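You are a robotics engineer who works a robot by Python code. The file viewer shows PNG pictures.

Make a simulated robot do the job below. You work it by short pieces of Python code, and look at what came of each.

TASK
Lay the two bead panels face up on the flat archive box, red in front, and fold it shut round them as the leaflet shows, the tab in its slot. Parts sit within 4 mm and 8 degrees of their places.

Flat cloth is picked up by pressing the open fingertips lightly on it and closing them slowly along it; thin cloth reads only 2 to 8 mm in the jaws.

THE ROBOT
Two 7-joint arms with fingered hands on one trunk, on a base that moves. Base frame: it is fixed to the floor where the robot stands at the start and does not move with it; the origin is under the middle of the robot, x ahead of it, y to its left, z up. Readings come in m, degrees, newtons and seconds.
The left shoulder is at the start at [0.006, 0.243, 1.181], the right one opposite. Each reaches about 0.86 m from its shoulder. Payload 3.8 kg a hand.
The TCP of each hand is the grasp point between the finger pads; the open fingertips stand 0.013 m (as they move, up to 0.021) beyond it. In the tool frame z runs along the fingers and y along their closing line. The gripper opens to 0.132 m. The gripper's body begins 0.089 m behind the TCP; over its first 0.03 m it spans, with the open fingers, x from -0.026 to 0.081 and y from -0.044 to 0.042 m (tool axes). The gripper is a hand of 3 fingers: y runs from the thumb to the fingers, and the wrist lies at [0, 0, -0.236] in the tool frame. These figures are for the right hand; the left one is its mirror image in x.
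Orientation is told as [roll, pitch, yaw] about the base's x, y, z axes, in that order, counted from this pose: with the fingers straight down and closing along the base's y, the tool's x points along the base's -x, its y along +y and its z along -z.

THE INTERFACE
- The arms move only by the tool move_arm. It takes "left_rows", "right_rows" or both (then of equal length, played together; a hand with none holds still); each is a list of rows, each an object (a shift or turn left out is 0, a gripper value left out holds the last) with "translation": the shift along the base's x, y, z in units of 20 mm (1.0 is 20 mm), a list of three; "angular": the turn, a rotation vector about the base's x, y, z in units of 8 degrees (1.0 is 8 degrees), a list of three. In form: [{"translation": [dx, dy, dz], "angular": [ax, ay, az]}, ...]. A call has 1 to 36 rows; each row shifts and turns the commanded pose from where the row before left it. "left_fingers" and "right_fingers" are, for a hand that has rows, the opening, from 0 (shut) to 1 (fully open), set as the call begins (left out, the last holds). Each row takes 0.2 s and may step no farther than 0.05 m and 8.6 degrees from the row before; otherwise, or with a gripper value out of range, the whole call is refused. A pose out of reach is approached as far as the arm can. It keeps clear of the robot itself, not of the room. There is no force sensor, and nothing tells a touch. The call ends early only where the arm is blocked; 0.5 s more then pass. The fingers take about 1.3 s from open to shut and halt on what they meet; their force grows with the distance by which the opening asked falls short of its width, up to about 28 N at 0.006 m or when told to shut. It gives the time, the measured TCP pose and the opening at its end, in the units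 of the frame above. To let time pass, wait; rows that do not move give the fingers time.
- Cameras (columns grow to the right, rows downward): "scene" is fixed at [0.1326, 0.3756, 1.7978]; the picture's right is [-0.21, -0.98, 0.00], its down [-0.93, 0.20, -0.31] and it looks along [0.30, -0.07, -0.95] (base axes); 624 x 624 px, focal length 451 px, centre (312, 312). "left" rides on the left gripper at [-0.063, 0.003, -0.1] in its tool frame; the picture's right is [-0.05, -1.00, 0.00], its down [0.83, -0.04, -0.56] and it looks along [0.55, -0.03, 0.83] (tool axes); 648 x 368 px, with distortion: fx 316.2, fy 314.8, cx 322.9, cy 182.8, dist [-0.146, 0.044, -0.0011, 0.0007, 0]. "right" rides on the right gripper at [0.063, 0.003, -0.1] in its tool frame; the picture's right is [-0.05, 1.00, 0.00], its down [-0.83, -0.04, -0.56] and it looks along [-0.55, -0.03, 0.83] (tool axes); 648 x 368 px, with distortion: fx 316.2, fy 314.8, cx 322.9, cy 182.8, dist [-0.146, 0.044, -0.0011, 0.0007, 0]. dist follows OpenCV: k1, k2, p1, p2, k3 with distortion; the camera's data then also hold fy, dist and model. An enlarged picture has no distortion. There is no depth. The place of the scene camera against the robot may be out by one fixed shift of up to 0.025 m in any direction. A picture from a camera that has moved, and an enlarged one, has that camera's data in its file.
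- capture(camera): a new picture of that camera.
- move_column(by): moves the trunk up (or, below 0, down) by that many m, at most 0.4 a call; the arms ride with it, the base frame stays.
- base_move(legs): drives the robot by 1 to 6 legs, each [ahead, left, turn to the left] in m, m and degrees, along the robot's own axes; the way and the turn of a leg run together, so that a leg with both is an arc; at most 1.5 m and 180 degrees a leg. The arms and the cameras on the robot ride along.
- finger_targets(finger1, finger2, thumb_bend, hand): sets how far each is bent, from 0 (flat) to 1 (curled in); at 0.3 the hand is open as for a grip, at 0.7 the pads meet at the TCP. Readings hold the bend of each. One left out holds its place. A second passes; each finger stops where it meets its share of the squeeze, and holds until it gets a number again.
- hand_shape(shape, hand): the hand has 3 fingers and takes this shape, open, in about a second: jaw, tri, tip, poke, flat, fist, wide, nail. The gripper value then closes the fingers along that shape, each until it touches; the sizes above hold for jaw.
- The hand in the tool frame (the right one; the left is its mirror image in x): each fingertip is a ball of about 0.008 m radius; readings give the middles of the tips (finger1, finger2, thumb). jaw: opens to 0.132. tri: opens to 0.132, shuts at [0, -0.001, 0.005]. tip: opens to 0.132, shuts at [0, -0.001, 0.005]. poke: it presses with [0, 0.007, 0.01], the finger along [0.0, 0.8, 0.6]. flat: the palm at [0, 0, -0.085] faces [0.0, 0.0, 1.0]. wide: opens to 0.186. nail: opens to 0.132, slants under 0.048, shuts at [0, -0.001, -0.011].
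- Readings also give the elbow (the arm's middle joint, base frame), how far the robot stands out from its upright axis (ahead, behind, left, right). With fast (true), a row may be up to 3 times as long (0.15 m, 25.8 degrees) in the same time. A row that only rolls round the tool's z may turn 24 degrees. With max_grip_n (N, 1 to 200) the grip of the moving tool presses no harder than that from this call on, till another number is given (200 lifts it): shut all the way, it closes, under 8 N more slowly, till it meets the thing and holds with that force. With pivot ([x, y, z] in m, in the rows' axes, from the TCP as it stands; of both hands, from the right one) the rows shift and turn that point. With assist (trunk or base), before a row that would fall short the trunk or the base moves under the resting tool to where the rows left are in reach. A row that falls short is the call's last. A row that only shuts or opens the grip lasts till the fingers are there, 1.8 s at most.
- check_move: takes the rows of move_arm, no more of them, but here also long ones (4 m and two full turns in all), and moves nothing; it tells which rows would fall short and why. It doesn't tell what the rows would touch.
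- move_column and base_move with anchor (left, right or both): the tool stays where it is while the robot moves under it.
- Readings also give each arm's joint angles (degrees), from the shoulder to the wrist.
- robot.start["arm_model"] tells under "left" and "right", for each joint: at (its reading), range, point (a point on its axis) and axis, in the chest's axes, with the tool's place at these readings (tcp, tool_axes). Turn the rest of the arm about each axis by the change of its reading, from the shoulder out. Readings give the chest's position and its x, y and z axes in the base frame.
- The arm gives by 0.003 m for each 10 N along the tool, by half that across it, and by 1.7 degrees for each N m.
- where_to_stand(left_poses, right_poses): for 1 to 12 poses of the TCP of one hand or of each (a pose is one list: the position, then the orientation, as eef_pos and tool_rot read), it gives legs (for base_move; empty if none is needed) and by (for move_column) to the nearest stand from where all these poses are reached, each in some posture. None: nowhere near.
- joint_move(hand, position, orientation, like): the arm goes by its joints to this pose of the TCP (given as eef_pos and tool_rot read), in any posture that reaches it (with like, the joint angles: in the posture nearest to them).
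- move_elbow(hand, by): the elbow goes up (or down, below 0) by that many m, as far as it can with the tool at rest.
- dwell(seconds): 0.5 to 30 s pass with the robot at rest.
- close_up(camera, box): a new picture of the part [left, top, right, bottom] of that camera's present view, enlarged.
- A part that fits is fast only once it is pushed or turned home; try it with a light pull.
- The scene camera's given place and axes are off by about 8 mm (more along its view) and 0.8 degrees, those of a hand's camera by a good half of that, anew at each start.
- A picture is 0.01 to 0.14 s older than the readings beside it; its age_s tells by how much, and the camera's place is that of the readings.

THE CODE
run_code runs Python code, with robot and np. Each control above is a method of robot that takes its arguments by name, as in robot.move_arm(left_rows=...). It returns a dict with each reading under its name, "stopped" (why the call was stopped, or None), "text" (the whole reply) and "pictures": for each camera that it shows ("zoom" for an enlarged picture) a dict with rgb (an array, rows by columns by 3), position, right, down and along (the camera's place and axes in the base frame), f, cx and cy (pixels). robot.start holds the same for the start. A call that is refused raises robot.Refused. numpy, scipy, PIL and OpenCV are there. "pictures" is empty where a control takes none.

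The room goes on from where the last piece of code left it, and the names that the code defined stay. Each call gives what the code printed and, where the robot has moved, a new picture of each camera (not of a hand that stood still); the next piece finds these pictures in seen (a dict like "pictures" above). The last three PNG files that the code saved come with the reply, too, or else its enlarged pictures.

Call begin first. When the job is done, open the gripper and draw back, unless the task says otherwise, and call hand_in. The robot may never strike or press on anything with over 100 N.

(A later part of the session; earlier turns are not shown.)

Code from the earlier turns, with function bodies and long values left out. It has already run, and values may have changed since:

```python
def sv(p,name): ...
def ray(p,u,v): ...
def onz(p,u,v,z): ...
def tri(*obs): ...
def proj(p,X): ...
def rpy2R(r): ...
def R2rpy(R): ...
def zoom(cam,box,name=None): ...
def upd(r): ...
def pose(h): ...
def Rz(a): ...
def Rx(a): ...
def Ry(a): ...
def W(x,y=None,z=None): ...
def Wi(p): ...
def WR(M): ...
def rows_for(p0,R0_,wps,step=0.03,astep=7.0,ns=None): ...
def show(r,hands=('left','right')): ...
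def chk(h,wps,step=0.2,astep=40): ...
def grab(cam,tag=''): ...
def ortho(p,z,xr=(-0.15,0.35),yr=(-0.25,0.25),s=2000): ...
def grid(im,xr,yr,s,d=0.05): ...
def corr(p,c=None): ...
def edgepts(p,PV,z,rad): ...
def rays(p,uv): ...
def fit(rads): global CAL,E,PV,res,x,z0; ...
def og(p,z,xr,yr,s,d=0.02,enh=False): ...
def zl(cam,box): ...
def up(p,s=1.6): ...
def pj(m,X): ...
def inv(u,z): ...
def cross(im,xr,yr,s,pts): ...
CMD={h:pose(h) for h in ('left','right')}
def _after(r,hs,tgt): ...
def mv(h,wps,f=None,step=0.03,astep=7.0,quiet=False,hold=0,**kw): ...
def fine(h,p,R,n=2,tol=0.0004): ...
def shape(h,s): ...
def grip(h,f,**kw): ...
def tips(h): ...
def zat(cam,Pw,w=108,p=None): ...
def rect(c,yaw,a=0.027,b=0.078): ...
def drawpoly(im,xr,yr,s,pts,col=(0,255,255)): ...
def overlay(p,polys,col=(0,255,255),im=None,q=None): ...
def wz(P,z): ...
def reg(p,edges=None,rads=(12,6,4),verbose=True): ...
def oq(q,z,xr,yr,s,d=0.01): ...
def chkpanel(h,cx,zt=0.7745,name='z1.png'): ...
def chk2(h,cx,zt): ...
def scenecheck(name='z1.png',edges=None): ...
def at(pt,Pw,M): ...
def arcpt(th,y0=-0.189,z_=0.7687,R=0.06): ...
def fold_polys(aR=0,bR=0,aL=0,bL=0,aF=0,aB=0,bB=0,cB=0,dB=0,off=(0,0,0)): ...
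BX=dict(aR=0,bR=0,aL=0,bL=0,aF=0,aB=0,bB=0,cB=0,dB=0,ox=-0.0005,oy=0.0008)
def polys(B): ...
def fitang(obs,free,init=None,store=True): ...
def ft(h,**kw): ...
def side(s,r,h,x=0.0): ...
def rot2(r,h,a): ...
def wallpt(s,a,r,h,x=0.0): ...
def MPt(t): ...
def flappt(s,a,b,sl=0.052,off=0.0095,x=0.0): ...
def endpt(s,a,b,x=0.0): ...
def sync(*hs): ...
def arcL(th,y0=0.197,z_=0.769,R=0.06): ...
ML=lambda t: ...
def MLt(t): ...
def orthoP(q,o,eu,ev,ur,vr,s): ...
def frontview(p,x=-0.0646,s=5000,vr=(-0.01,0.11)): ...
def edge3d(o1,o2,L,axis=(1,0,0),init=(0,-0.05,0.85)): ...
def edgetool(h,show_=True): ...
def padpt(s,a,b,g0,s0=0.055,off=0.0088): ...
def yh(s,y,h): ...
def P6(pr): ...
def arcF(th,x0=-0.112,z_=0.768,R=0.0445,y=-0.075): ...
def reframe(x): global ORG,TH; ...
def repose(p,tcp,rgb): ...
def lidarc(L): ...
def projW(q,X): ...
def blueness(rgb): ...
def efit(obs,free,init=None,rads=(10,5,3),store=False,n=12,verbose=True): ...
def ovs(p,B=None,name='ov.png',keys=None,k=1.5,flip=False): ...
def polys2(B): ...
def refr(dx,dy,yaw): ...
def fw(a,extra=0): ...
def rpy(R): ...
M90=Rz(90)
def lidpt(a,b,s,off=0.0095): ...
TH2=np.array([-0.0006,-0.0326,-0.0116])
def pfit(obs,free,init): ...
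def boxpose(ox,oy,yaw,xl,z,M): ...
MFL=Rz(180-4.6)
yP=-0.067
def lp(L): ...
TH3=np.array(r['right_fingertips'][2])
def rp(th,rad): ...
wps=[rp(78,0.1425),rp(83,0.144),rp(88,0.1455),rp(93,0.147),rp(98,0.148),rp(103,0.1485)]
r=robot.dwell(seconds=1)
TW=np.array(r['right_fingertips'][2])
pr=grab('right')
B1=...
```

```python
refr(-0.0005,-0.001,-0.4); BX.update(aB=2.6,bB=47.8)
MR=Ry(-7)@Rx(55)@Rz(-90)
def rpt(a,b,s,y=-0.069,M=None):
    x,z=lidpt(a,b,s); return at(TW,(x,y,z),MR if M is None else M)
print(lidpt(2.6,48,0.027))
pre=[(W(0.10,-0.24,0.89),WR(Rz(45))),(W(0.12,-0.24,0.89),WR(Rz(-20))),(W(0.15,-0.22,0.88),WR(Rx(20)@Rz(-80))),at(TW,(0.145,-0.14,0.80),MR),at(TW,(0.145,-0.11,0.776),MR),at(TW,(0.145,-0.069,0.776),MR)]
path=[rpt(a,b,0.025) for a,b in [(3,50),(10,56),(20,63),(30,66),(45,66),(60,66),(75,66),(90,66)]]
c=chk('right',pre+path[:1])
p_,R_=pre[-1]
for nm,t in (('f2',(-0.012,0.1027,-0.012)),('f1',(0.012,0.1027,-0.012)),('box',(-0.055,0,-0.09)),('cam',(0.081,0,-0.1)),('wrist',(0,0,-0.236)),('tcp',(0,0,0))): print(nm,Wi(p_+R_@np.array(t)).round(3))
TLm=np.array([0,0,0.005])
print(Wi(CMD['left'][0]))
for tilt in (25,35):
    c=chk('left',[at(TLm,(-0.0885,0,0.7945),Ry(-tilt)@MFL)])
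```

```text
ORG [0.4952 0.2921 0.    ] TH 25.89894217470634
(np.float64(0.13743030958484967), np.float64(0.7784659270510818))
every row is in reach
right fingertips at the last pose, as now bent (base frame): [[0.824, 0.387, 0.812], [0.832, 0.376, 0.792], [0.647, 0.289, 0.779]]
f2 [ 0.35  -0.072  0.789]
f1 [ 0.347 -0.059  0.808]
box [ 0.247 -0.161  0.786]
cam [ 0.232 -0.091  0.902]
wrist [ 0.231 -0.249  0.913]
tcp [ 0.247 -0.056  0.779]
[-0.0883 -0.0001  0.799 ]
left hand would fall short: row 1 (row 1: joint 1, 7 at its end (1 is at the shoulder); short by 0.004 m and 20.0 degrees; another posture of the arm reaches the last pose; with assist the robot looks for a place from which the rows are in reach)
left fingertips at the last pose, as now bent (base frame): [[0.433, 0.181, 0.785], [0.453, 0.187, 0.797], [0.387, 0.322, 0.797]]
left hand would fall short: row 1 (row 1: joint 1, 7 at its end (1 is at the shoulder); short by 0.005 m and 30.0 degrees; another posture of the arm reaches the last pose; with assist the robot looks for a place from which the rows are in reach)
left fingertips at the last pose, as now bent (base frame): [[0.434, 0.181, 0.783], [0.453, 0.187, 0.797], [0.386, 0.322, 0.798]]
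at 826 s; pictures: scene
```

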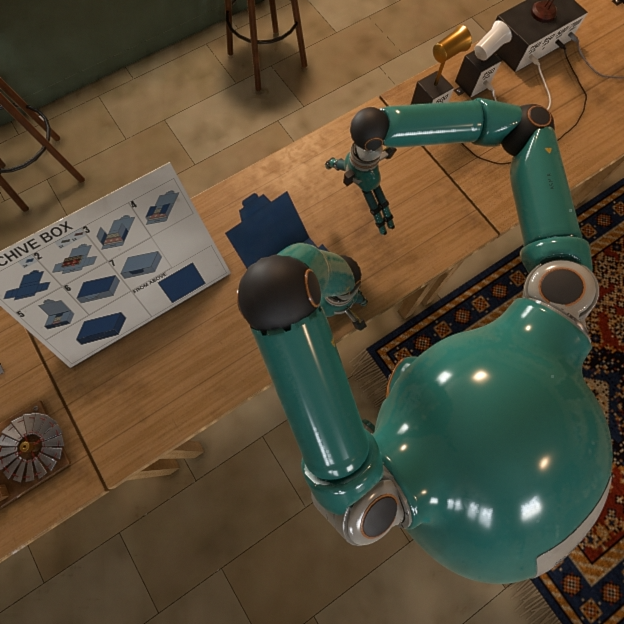

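```python
sync('right')
r=mv('right',pre[:5]); print(tips('right'))
pr=grab('right'); ovs(pr,k=2)
```

```text
right W [ 0.247  -0.0963  0.7804] rpyW [ 12.8  54.5 -79.5] gap 0.1861 q [89.3, 42.3, -50.8, 40.6, 124.6, -68.3, -2.4]
  errW mm [-0.4  0.4  1.4] deg 0.43
[[ 0.3458 -0.0997  0.8093]
 [ 0.3493 -0.113   0.7907]
 [ 0.1447 -0.1097  0.7767]]
at 833 s; pictures: scene, right, ov.png
```

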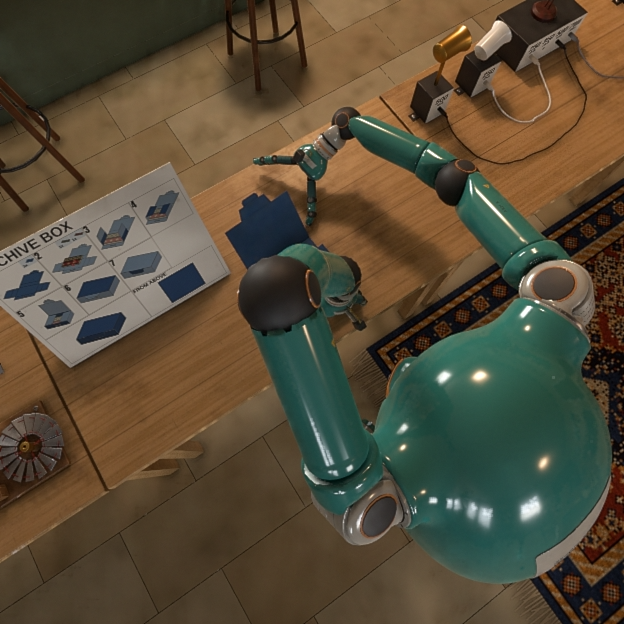

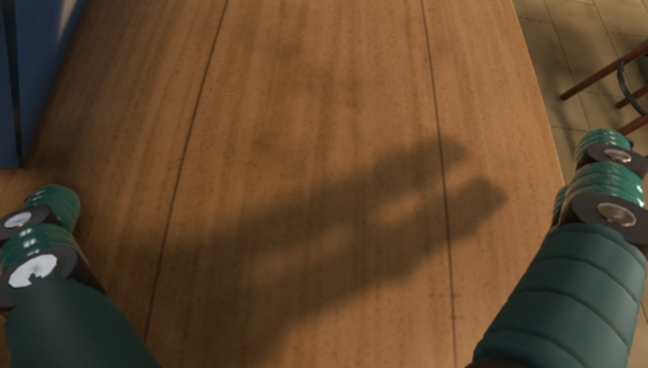

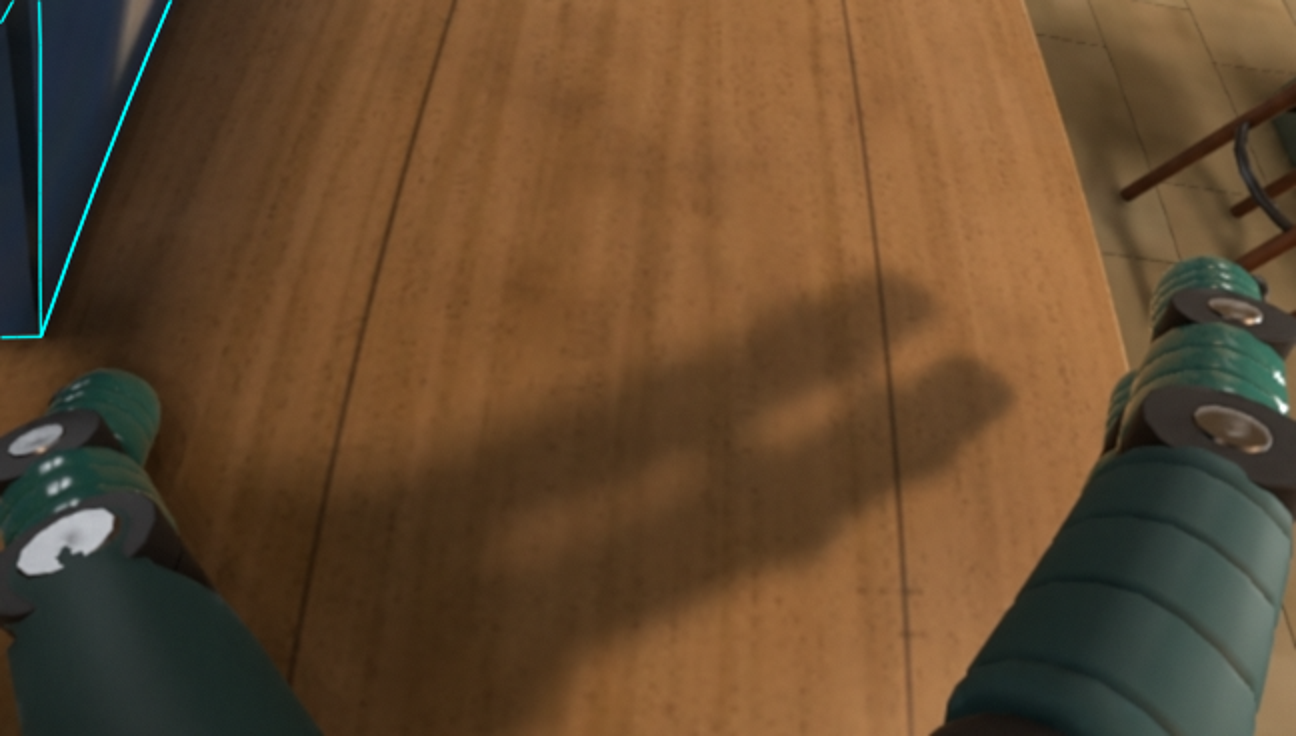

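```python
MR=Rz(7)@Ry(-5)@Rx(55)@Rz(-90)
path=[at(TW,(0.149,-0.10,0.775),MR),at(TW,(0.149,-0.071,0.775),MR)]+[rpt(a,b,0.022,-0.071) for a,b in [(3,50),(8,54),(14,59),(20,63),(27,66),(34,66),(41,66)]]
c=chk('right',path)
if 'every row' in c['text']:
    r=mv('right',path); print(tips('right'))
    pr=grab('right'); ovs(pr,dict(BX,aB=41,bB=66),k=2)
    pl=grab('left'); ovs(pl,dict(BX,aB=41,bB=66),'ov2.png',k=2,flip=True,keys=['F','slot','Rf','Lf','B'])
```

```text
right hand would fall short: row 1 (row 1: the arm is stretched; short by 0.007 m and 2.0 degrees; another posture of the arm reaches the last pose; with assist the robot looks for a place from which the rows are in reach)
right fingertips at the last pose, as now bent (base frame): [[0.784, 0.394, 0.841], [0.793, 0.383, 0.821], [0.62, 0.275, 0.816]]
at 833 s; pictures: scene
```

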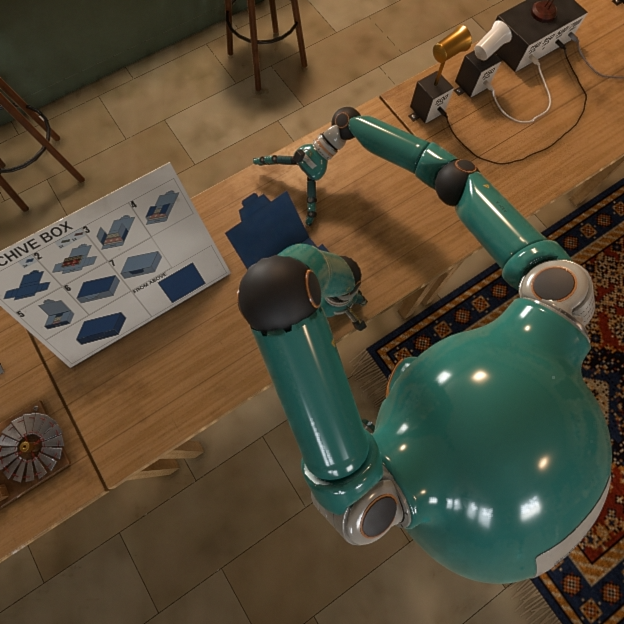

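```python
MR0=Ry(-7)@Rx(55)@Rz(-90)
def MRz(z): return Rz(z)@MR0
path=[at(TW,(0.148,-0.10,0.7745),MR0),at(TW,(0.148,-0.073,0.7745),MR0)]+[rpt(a,b,0.022,-0.073,MRz(z)) for a,b,z in [(3,50,1),(8,54,2),(14,59,3),(20,63,4),(27,66,5),(34,66,5),(41,66,5)]]
c=chk('right',path)
if 'every row' in c['text']:
    r=mv('right',path); print(tips('right'))
    pr=grab('right'); ovs(pr,dict(BX,aB=41,bB=66),k=2)
    pl=grab('left'); ovs(pl,dict(BX,aB=41,bB=66),'ov2.png',k=2,flip=True,keys=['F','slot','Rf','Lf','B'])
```

```text
every row is in reach
right fingertips at the last pose, as now bent (base frame): [[0.789, 0.386, 0.848], [0.798, 0.375, 0.828], [0.621, 0.273, 0.816]]
right W [ 0.2044 -0.05    0.8212] rpyW [ 12.6  54.6 -74.8] gap 0.186 q [88.3, 46.5, -50.3, 59.6, 121.4, -65.1, 9.2]
  errW mm [-0.6  0.9  2.1] deg 0.38
[[ 0.3032 -0.045   0.8498]
 [ 0.3077 -0.0579  0.8313]
 [ 0.1051 -0.0709  0.8172]]
at 835 s; pictures: scene, right, ov.png, ov2.png
```

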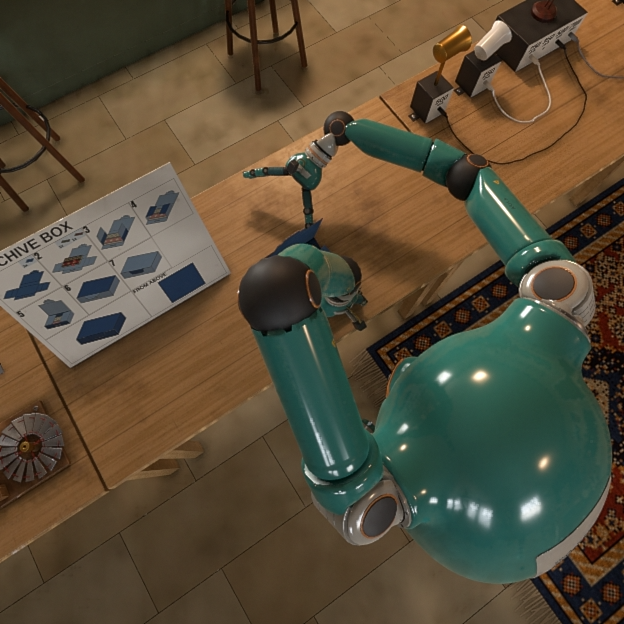

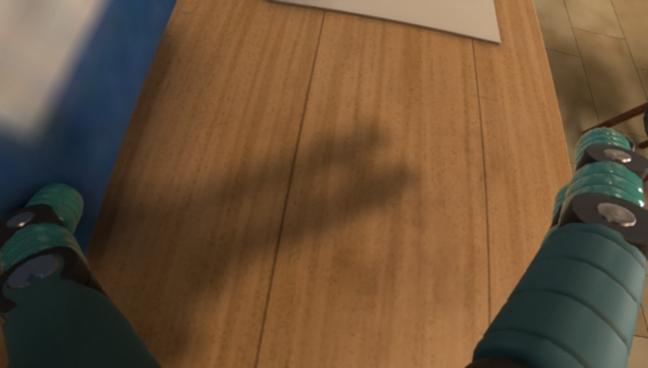

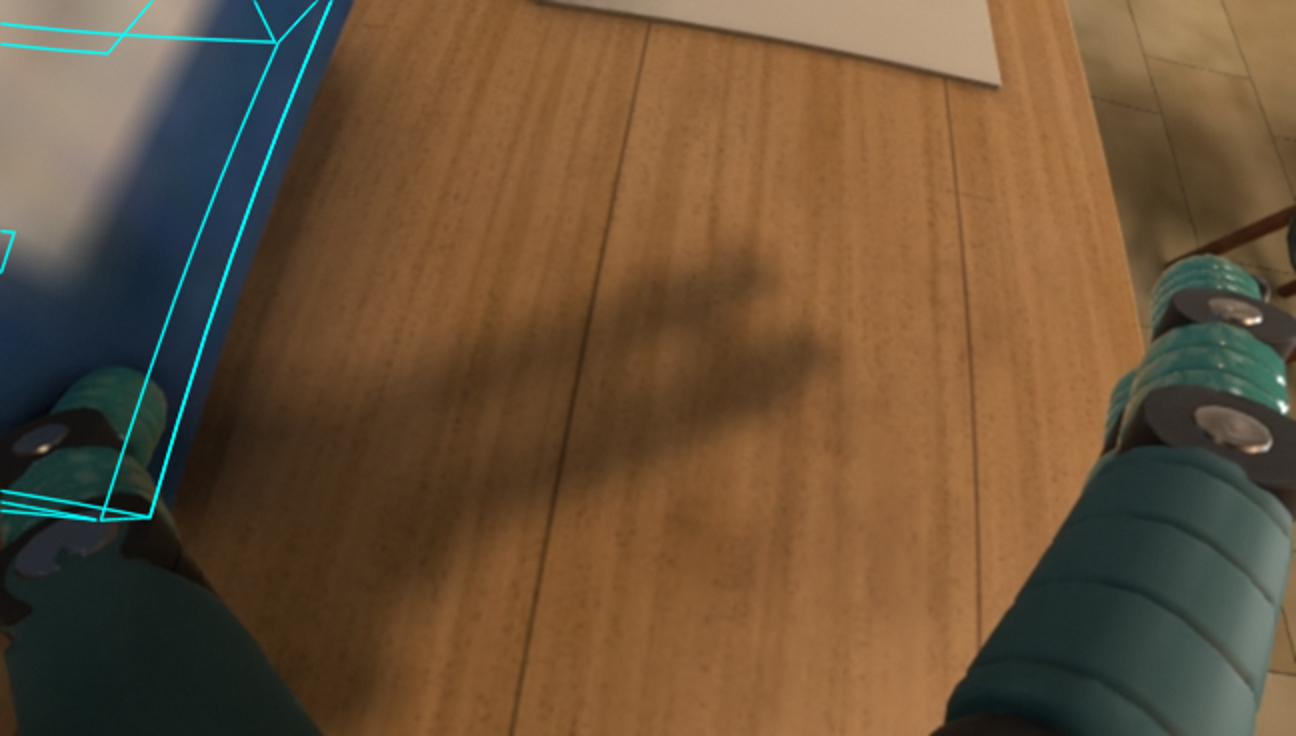

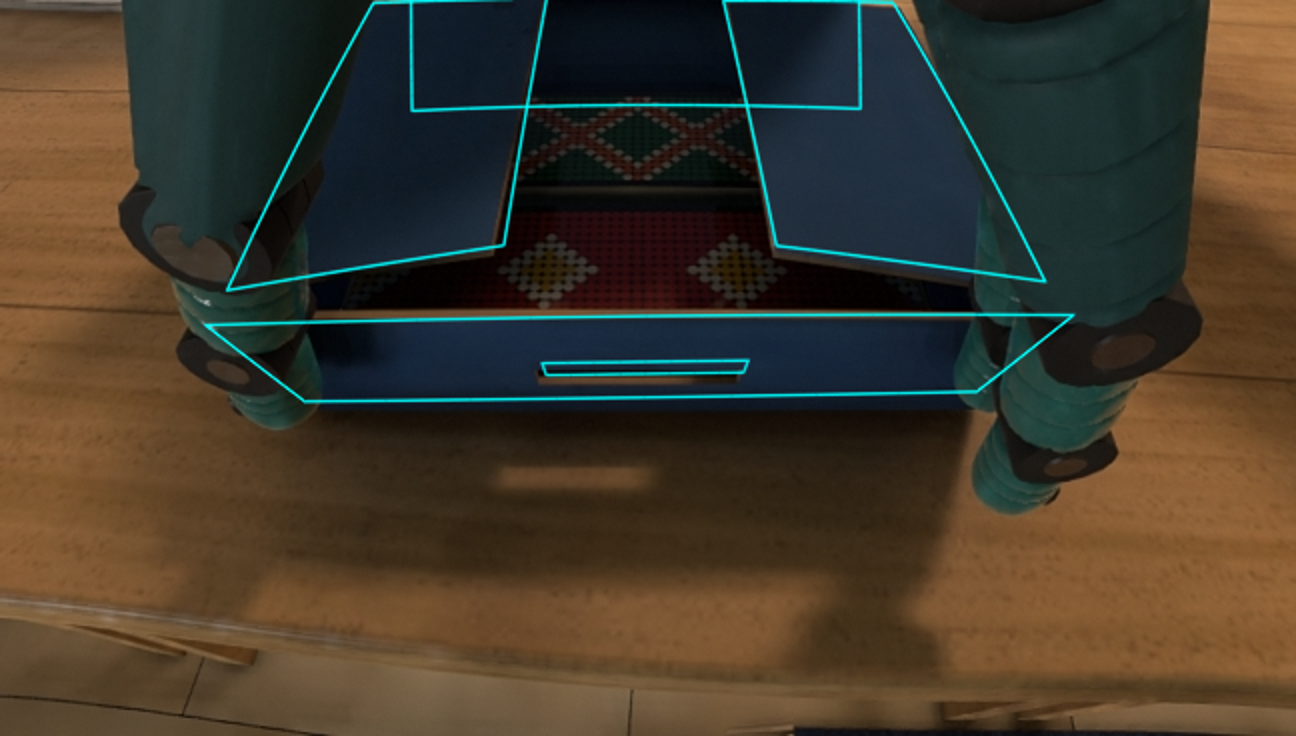

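```python
ps=zl('scene',[255,200,365,310])
B1=efit([(pl,[('F',0,1,0.2,0.8),('Rf',2,3,0.2,0.9),('Lf',2,3,0.2,0.9)])],['ox','oy','yaw'],init=dict(BX,ox=-0.006,aF=87))
for a in (20,25,30,35):
    Q=polys2(dict(B1,aB=a)); q=corr(pr)
    print(a,projW(q,np.array([Q['B'][2]*(1-t)+Q['B'][3]*t for t in (0.05,0.3,0.6,0.9)])).round(0).tolist())
ovs(ps,dict(B1,aB=30,bB=72),k=1.5)
```

```text
efit 36 {'ox': -4.57, 'oy': 0.59, 'yaw': -0.88} med mm 1.14
20 [[104.0, 248.0], [128.0, 166.0], [155.0, 86.0], [179.0, 24.0]]
25 [[97.0, 246.0], [122.0, 163.0], [150.0, 82.0], [174.0, 19.0]]
30 [[88.0, 244.0], [115.0, 160.0], [144.0, 78.0], [170.0, 15.0]]
35 [[80.0, 242.0], [107.0, 156.0], [138.0, 74.0], [165.0, 10.0]]
at 835 s; pictures: ov.png
```

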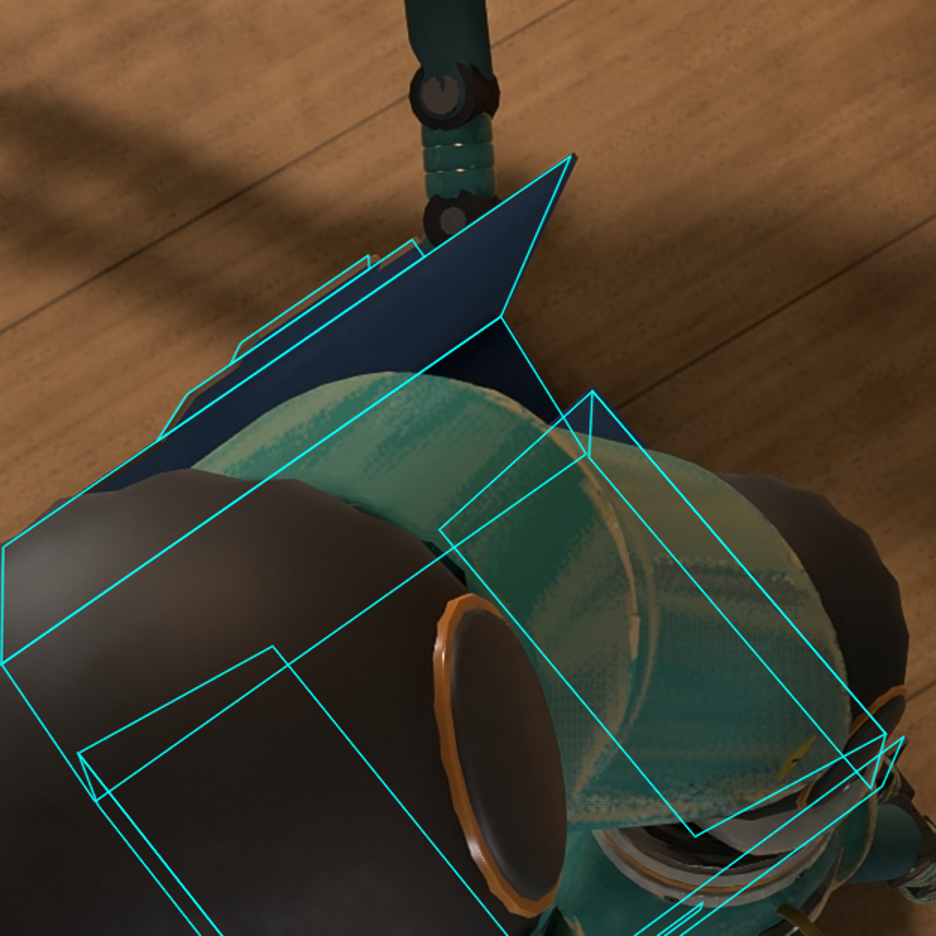

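```python
refr(-0.005,0.0006,-0.6); BX.update(aB=29,bB=73,aF=87)
path=[rpt(a,b,s,-0.073,MRz(5)) for a,b,s in [(34,72,.026),(39,70,.021),(44,68,.018),(49,66,.016),(54,65,.015),(58,64,.015)]]
c=chk('right',path)
if 'every row' in c['text']:
    r=mv('right',path); print(tips('right'))
    pr=grab('right'); ovs(pr,dict(BX,aB=58,bB=64),k=2)
    ps=zl('scene',[255,200,365,310]); ovs(ps,dict(BX,aB=58,bB=64),'ov2.png')
    pl=grab('left'); ovs(pl,dict(BX,aB=58,bB=64),'ov3.png',k=2,flip=True,keys=['F','slot','Rf','Lf','B'])
```

```text
ORG [0.4904 0.2904 0.    ] TH 25.29894217470634
every row is in reach
right fingertips at the last pose, as now bent (base frame): [[0.773, 0.375, 0.85], [0.782, 0.364, 0.831], [0.605, 0.265, 0.818]]
right W [ 0.1925 -0.0484  0.8232] rpyW [ 12.4  54.6 -74.7] gap 0.186 q [87.1, 50.7, -52.3, 67.8, 122.6, -61.2, 12.5]
  errW mm [0.6 2.4 1.1] deg 0.32
[[ 0.2914 -0.043   0.8516]
 [ 0.2959 -0.0559  0.8331]
 [ 0.0933 -0.0699  0.8194]]
at 837 s; pictures: scene, right, ov.png, ov2.png, ov3.png
```

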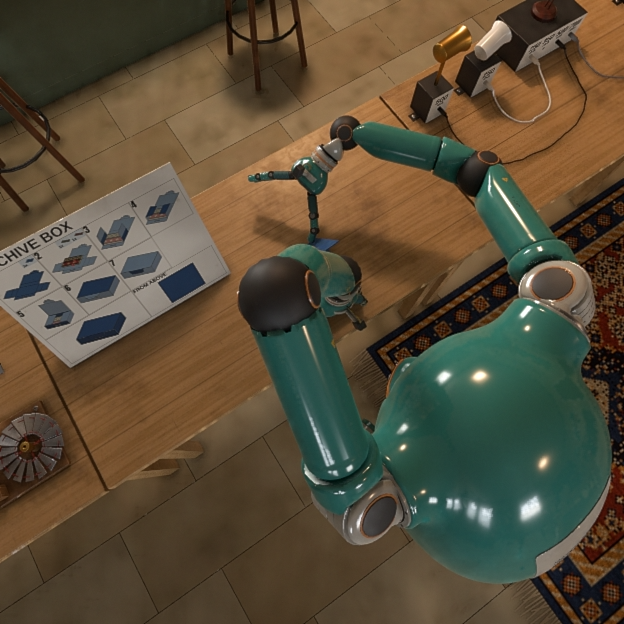

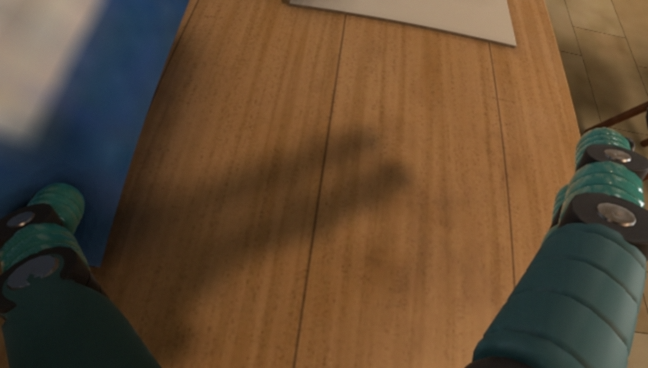

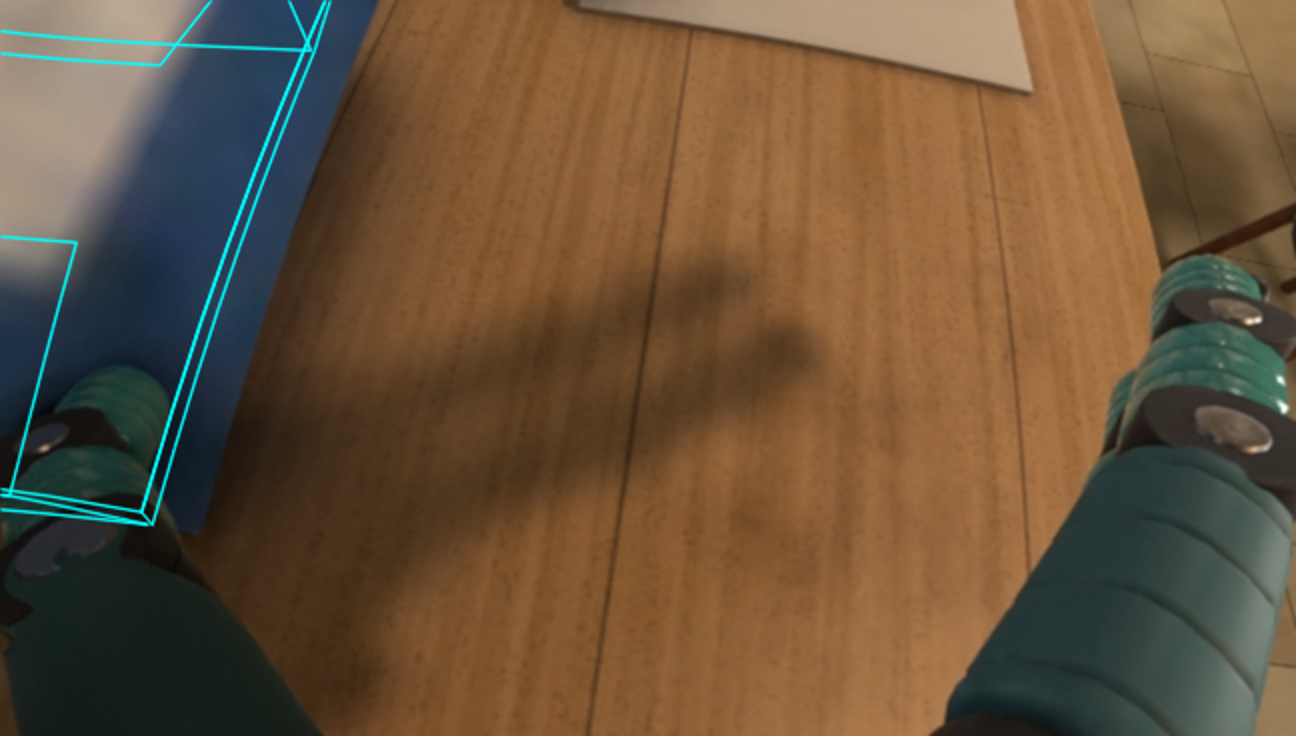

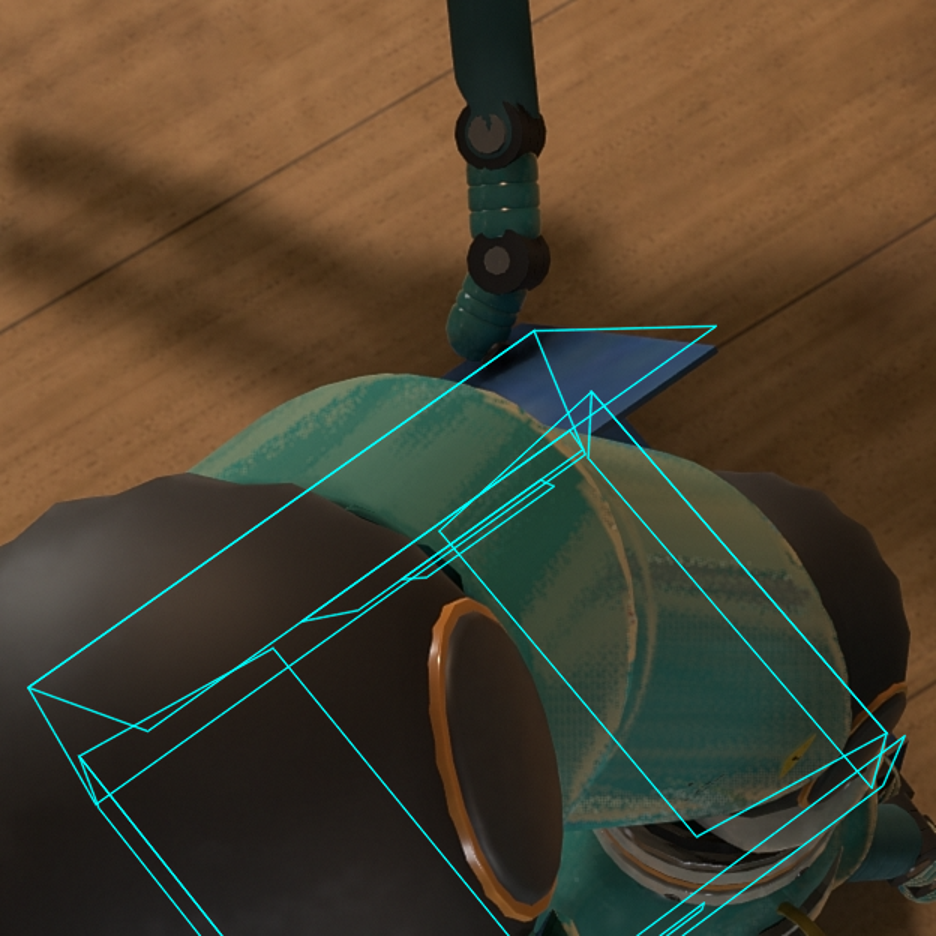

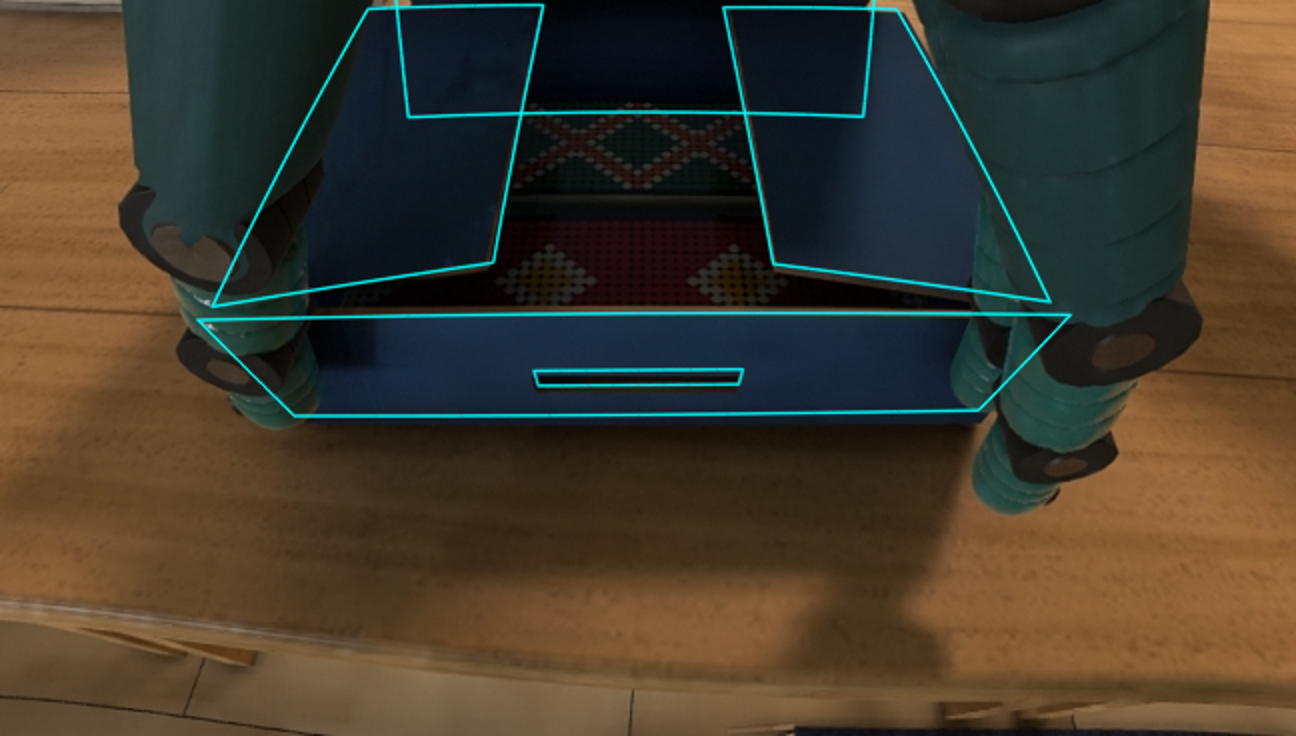

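```python
B1=efit([(pl,[('F',0,1,0.2,0.8),('Rf',2,3,0.2,0.9),('Lf',2,3,0.2,0.9)])],['ox','oy'],init=dict(BX,ox=-0.002,aF=90))
B2=pfit([(pr,'B',2,101,266),(ps,'lid',2,718/1.5,349/1.5)],['aB','bB'],dict(B1,aB=38,bB=88))
ovs(pr,B2,k=2); ovs(ps,B2,'ov2.png')
```

```text
efit 36 {'ox': -3.59, 'oy': -0.06} med mm 0.98
pfit {'aB': 39.91, 'bB': 85.88} rms px 3.18
at 837 s; pictures: ov.png, ov2.png
```

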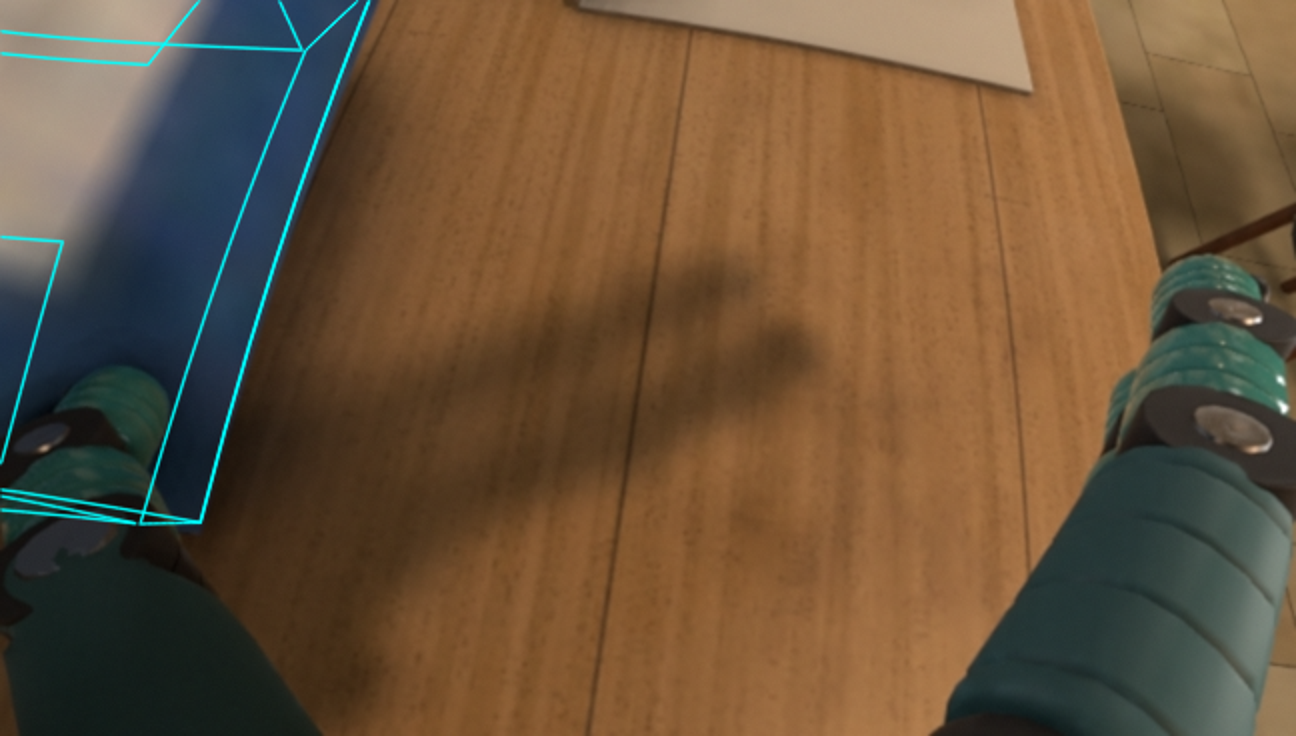

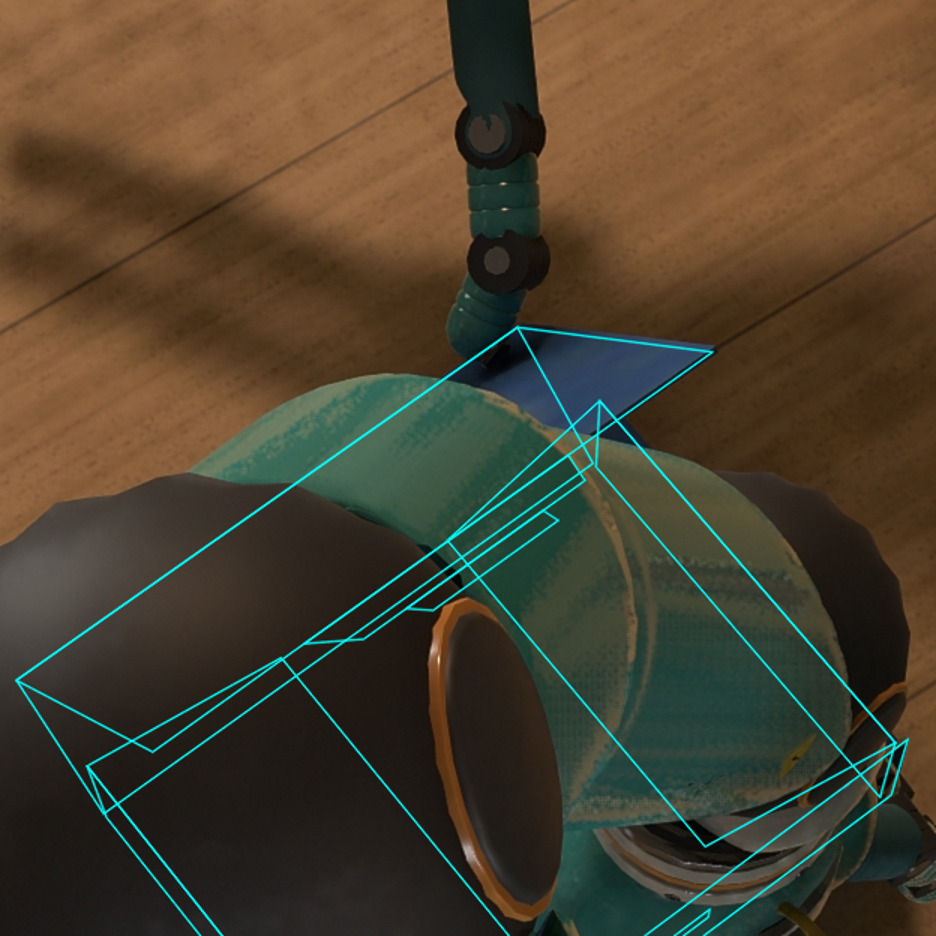

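```python
refr(-0.003,0.0,0.0); BX.update(aB=12,bB=58,aF=80)
r=mv('right',[at(TW,(0.108,-0.073,0.815),MRz(4)),at(TW,(0.125,-0.073,0.805),MRz(2)),at(TW,(0.14,-0.075,0.795),MR0),at(TW,(0.145,-0.11,0.795),MR0)])
pl_=Wi(CMD['left'][0]); print(pl_)
r=mv('left',[(W(pl_[0]-0.012,pl_[1],0.799),CMD['left'][1]),(W(pl_[0]-0.03,pl_[1],0.799),CMD['left'][1]),(W(pl_[0]-0.035,pl_[1],0.86),CMD['left'][1])])
wl=[(W(-0.13,0.03,0.88),WR(Rz(140))),(W(-0.15,0.10,0.88),WR(Rz(90)))]
c=chk('left',wl); r=mv('left',wl)
```

```text
ORG [0.4877 0.2891 0.    ] TH 25.29894217470634
right W [ 0.2469 -0.0966  0.7986] rpyW [ 12.3  54.5 -79.9] gap 0.186 q [87.7, 46.5, -49.3, 49.8, 123.1, -66.6, 3.7]
  errW mm [-0.5  0.2  0.6] deg 0.17
[-0.0803 -0.0016  0.799 ]
left W [-0.1158 -0.0015  0.8598] rpyW [  0.2  -0.1 176.4] gap 0.132 q [169.7, 32.3, -127.5, 126.8, -49.6, 35.9, 170.6]
  errW mm [-0.5  0.1 -0.2] deg 0.22
every row is in reach
left fingertips at the last pose, as now bent (base frame): [[0.238, 0.296, 0.874], [0.248, 0.274, 0.875], [0.378, 0.349, 0.876]]
left W [-0.1496  0.1005  0.8792] rpyW [ 0.4  0.  90. ] gap 0.132 q [169.4, 55.8, -128.6, 143.9, -65.2, 45.0, 90.1]
  errW mm [ 0.4  0.5 -0.8] deg 0.4
at 843 s; pictures: scene, right, left
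```

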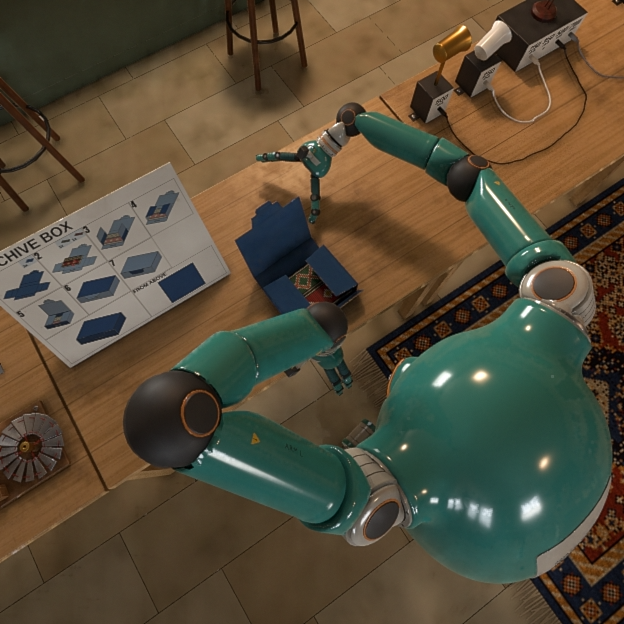

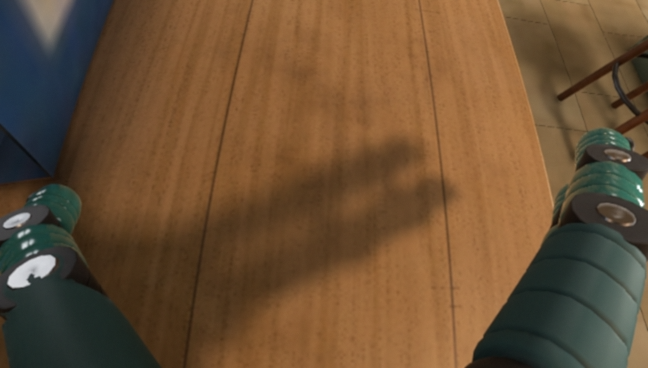

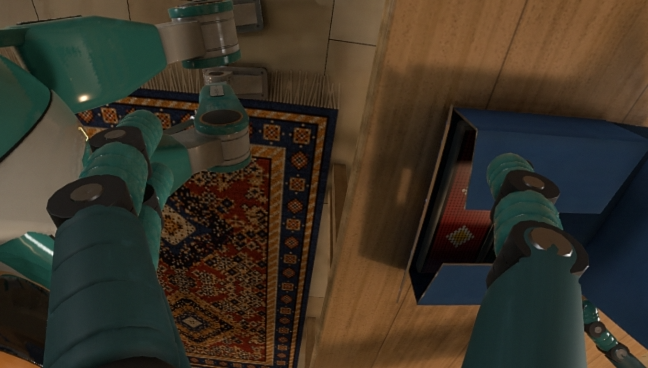

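```python
r=robot.move_elbow(hand='left',by=-0.15); upd(r); print(r['left_joint angles'], Wi(np.array(r['left_elbow'])))
ps=zl('scene',[225,190,385,350]); pl=grab('left'); pr=grab('right')
B1=efit([(ps,[('lid',1,2),('lid',3,0,0.05,0.9),('lid',2,3,0.03,0.22),('lid',2,3,0.78,0.97),('B',1,2,0.5,0.9),('Rf',2,3,0.2,0.9),('Rf',0,1)]),(pl,[('Lw',0,1),('F',2,3),('Rf',0,1,0.05,0.3)]),(pr,[('B',1,2,0.5,0.95),('B',2,3,0.05,0.7)])],['ox','oy','yaw','aB','bB','aF'],init=dict(BX,aB=12,bB=58,aF=70),rads=(16,8,4))
ovs(ps,B1); ovs(pl,B1,'ov2.png',k=2,flip=True)
```

```text
[169.3, 55.8, -128.4, 143.9, -65.2, 45.2, 90.3] [-0.1718  0.3196  1.3193]
efit 138 {'ox': 9.2, 'oy': -0.94, 'yaw': 0.42, 'aB': 15.09, 'bB': 56.72, 'aF': 71.63} med mm 0.39
at 844 s; pictures: scene, ov.png, ov2.png
```

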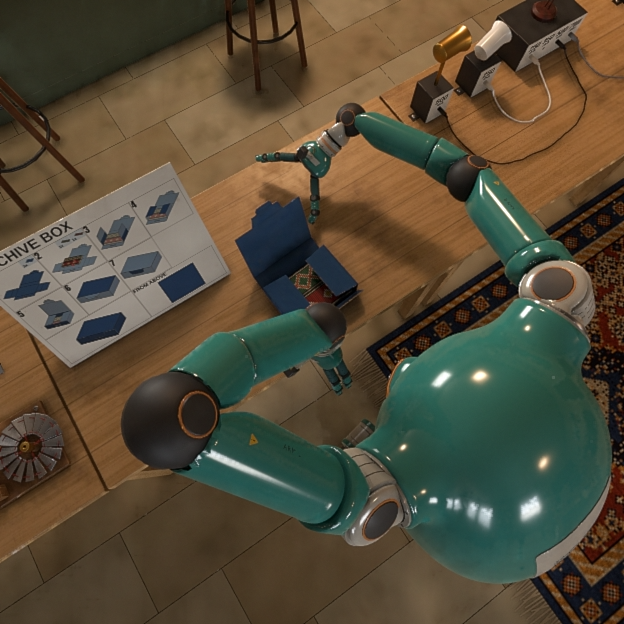

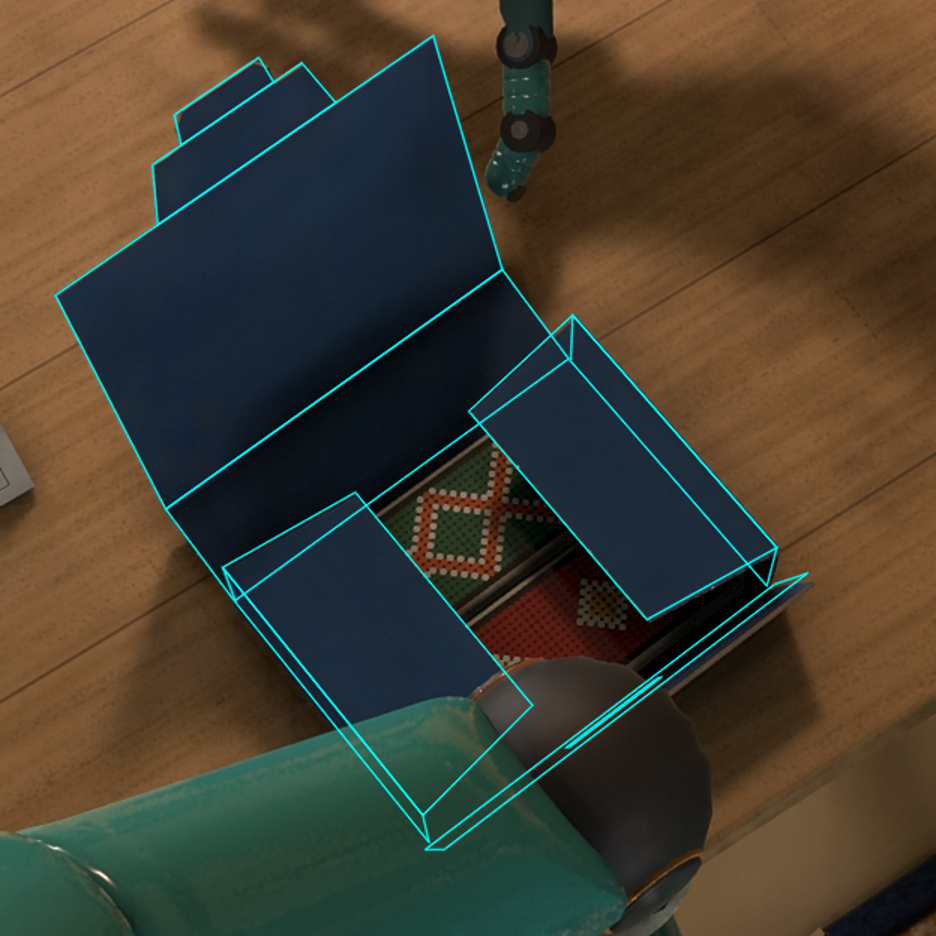

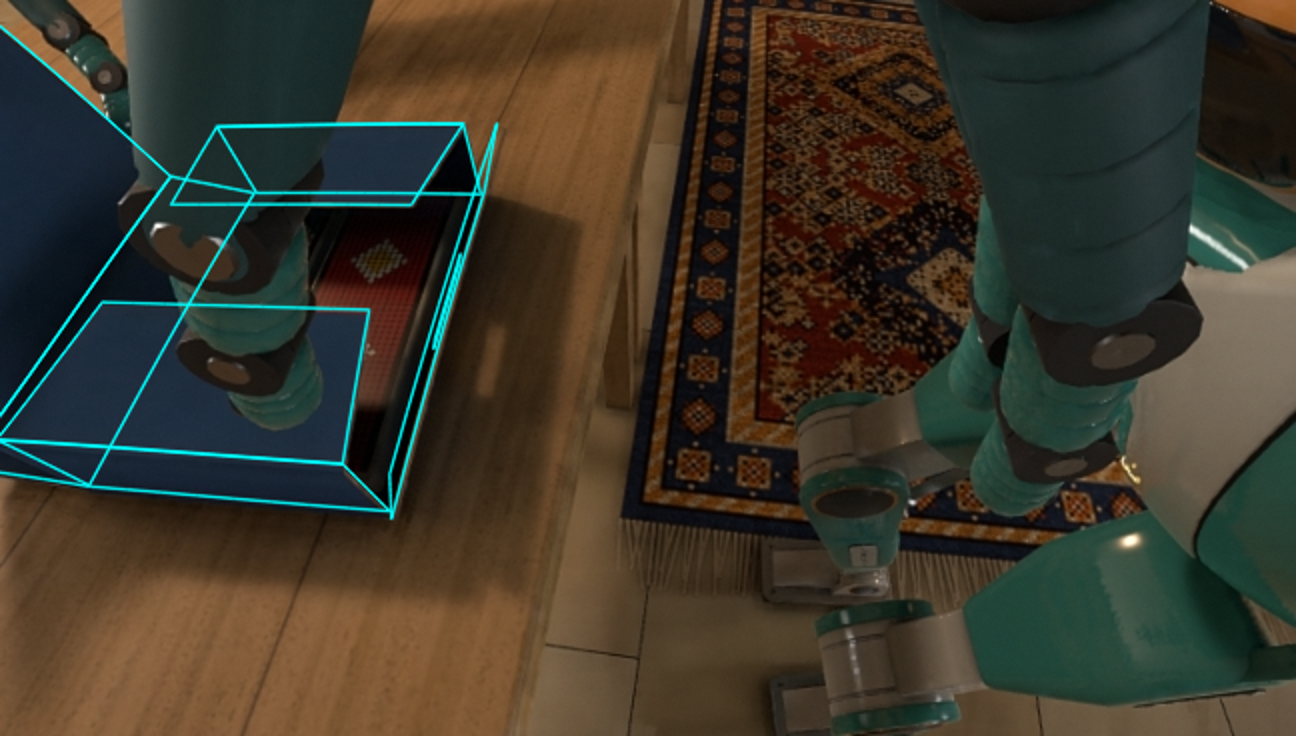

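```python
BX.update(B1); BX['aF']=68
sync('left','right')
TLB=np.array([0,-0.075,0.004]); yS=-0.073
wl=[at(TLB,(-0.095,0.02,0.87),Rz(90)),at(TLB,(-0.095,yS,0.85),Rz(90)),at(TLB,(-0.095,yS,0.797),Rz(90)),at(TLB,(-0.085,yS,0.797),Rz(90))]
c=chk('left',wl)
if 'every row' in c['text']:
    r=mv('left',wl); print(tips('left'))
    path=[at(TW,(0.143,-0.105,0.773),MR0),at(TW,(0.143,yS,0.773),MR0)]+[at(TW,(x,yS,0.7615+h/1000),MRz(z)) for x,h,z in [(0.133,12,1),(0.128,16,2),(0.123,20,3),(0.118,23.5,4),(0.113,27,5),(0.106,32,6),(0.098,37,7)]]
    c=chk('right',path)
    if 'every row' in c['text']:
        r=mv('right',path); print(tips('right'))
        pr=grab('right'); B2=dict(BX,ox=-0.005,aB=56,bB=60,aF=90); ovs(pr,B2,k=2)
        ps=zl('scene',[255,210,385,340]); ovs(ps,B2,'ov2.png')
```

```text
every row is in reach
left fingertips at the last pose, as now bent (base frame): [[0.302, 0.134, 0.795], [0.312, 0.112, 0.796], [0.442, 0.187, 0.798]]
left W [-0.1606 -0.0716  0.8002] rpyW [-0.1 -0.2 90.1] gap 0.132 q [146.5, 23.2, -105.1, 122.0, -77.6, 52.6, 117.2]
  errW mm [-0.6  1.4 -0.8] deg 0.25
[[-0.2349 -0.0596  0.7943]
 [-0.2346 -0.0836  0.7949]
 [-0.0857 -0.0714  0.7959]]
every row is in reach
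right fingertips at the last pose, as now bent (base frame): [[0.772, 0.382, 0.83], [0.781, 0.372, 0.811], [0.608, 0.266, 0.798]]
right W [ 0.1993 -0.0463  0.8015] rpyW [ 12.4  54.  -72.8] gap 0.1858 q [86.8, 47.4, -51.9, 62.4, 122.0, -63.6, 8.2]
  errW mm [1.3 1.1 0. ] deg 0.44
[[ 0.2978 -0.0373  0.8301]
 [ 0.3028 -0.0501  0.8117]
 [ 0.1009 -0.0712  0.797 ]]
at 849 s; pictures: scene, right, left, ov.png, ov2.png
```

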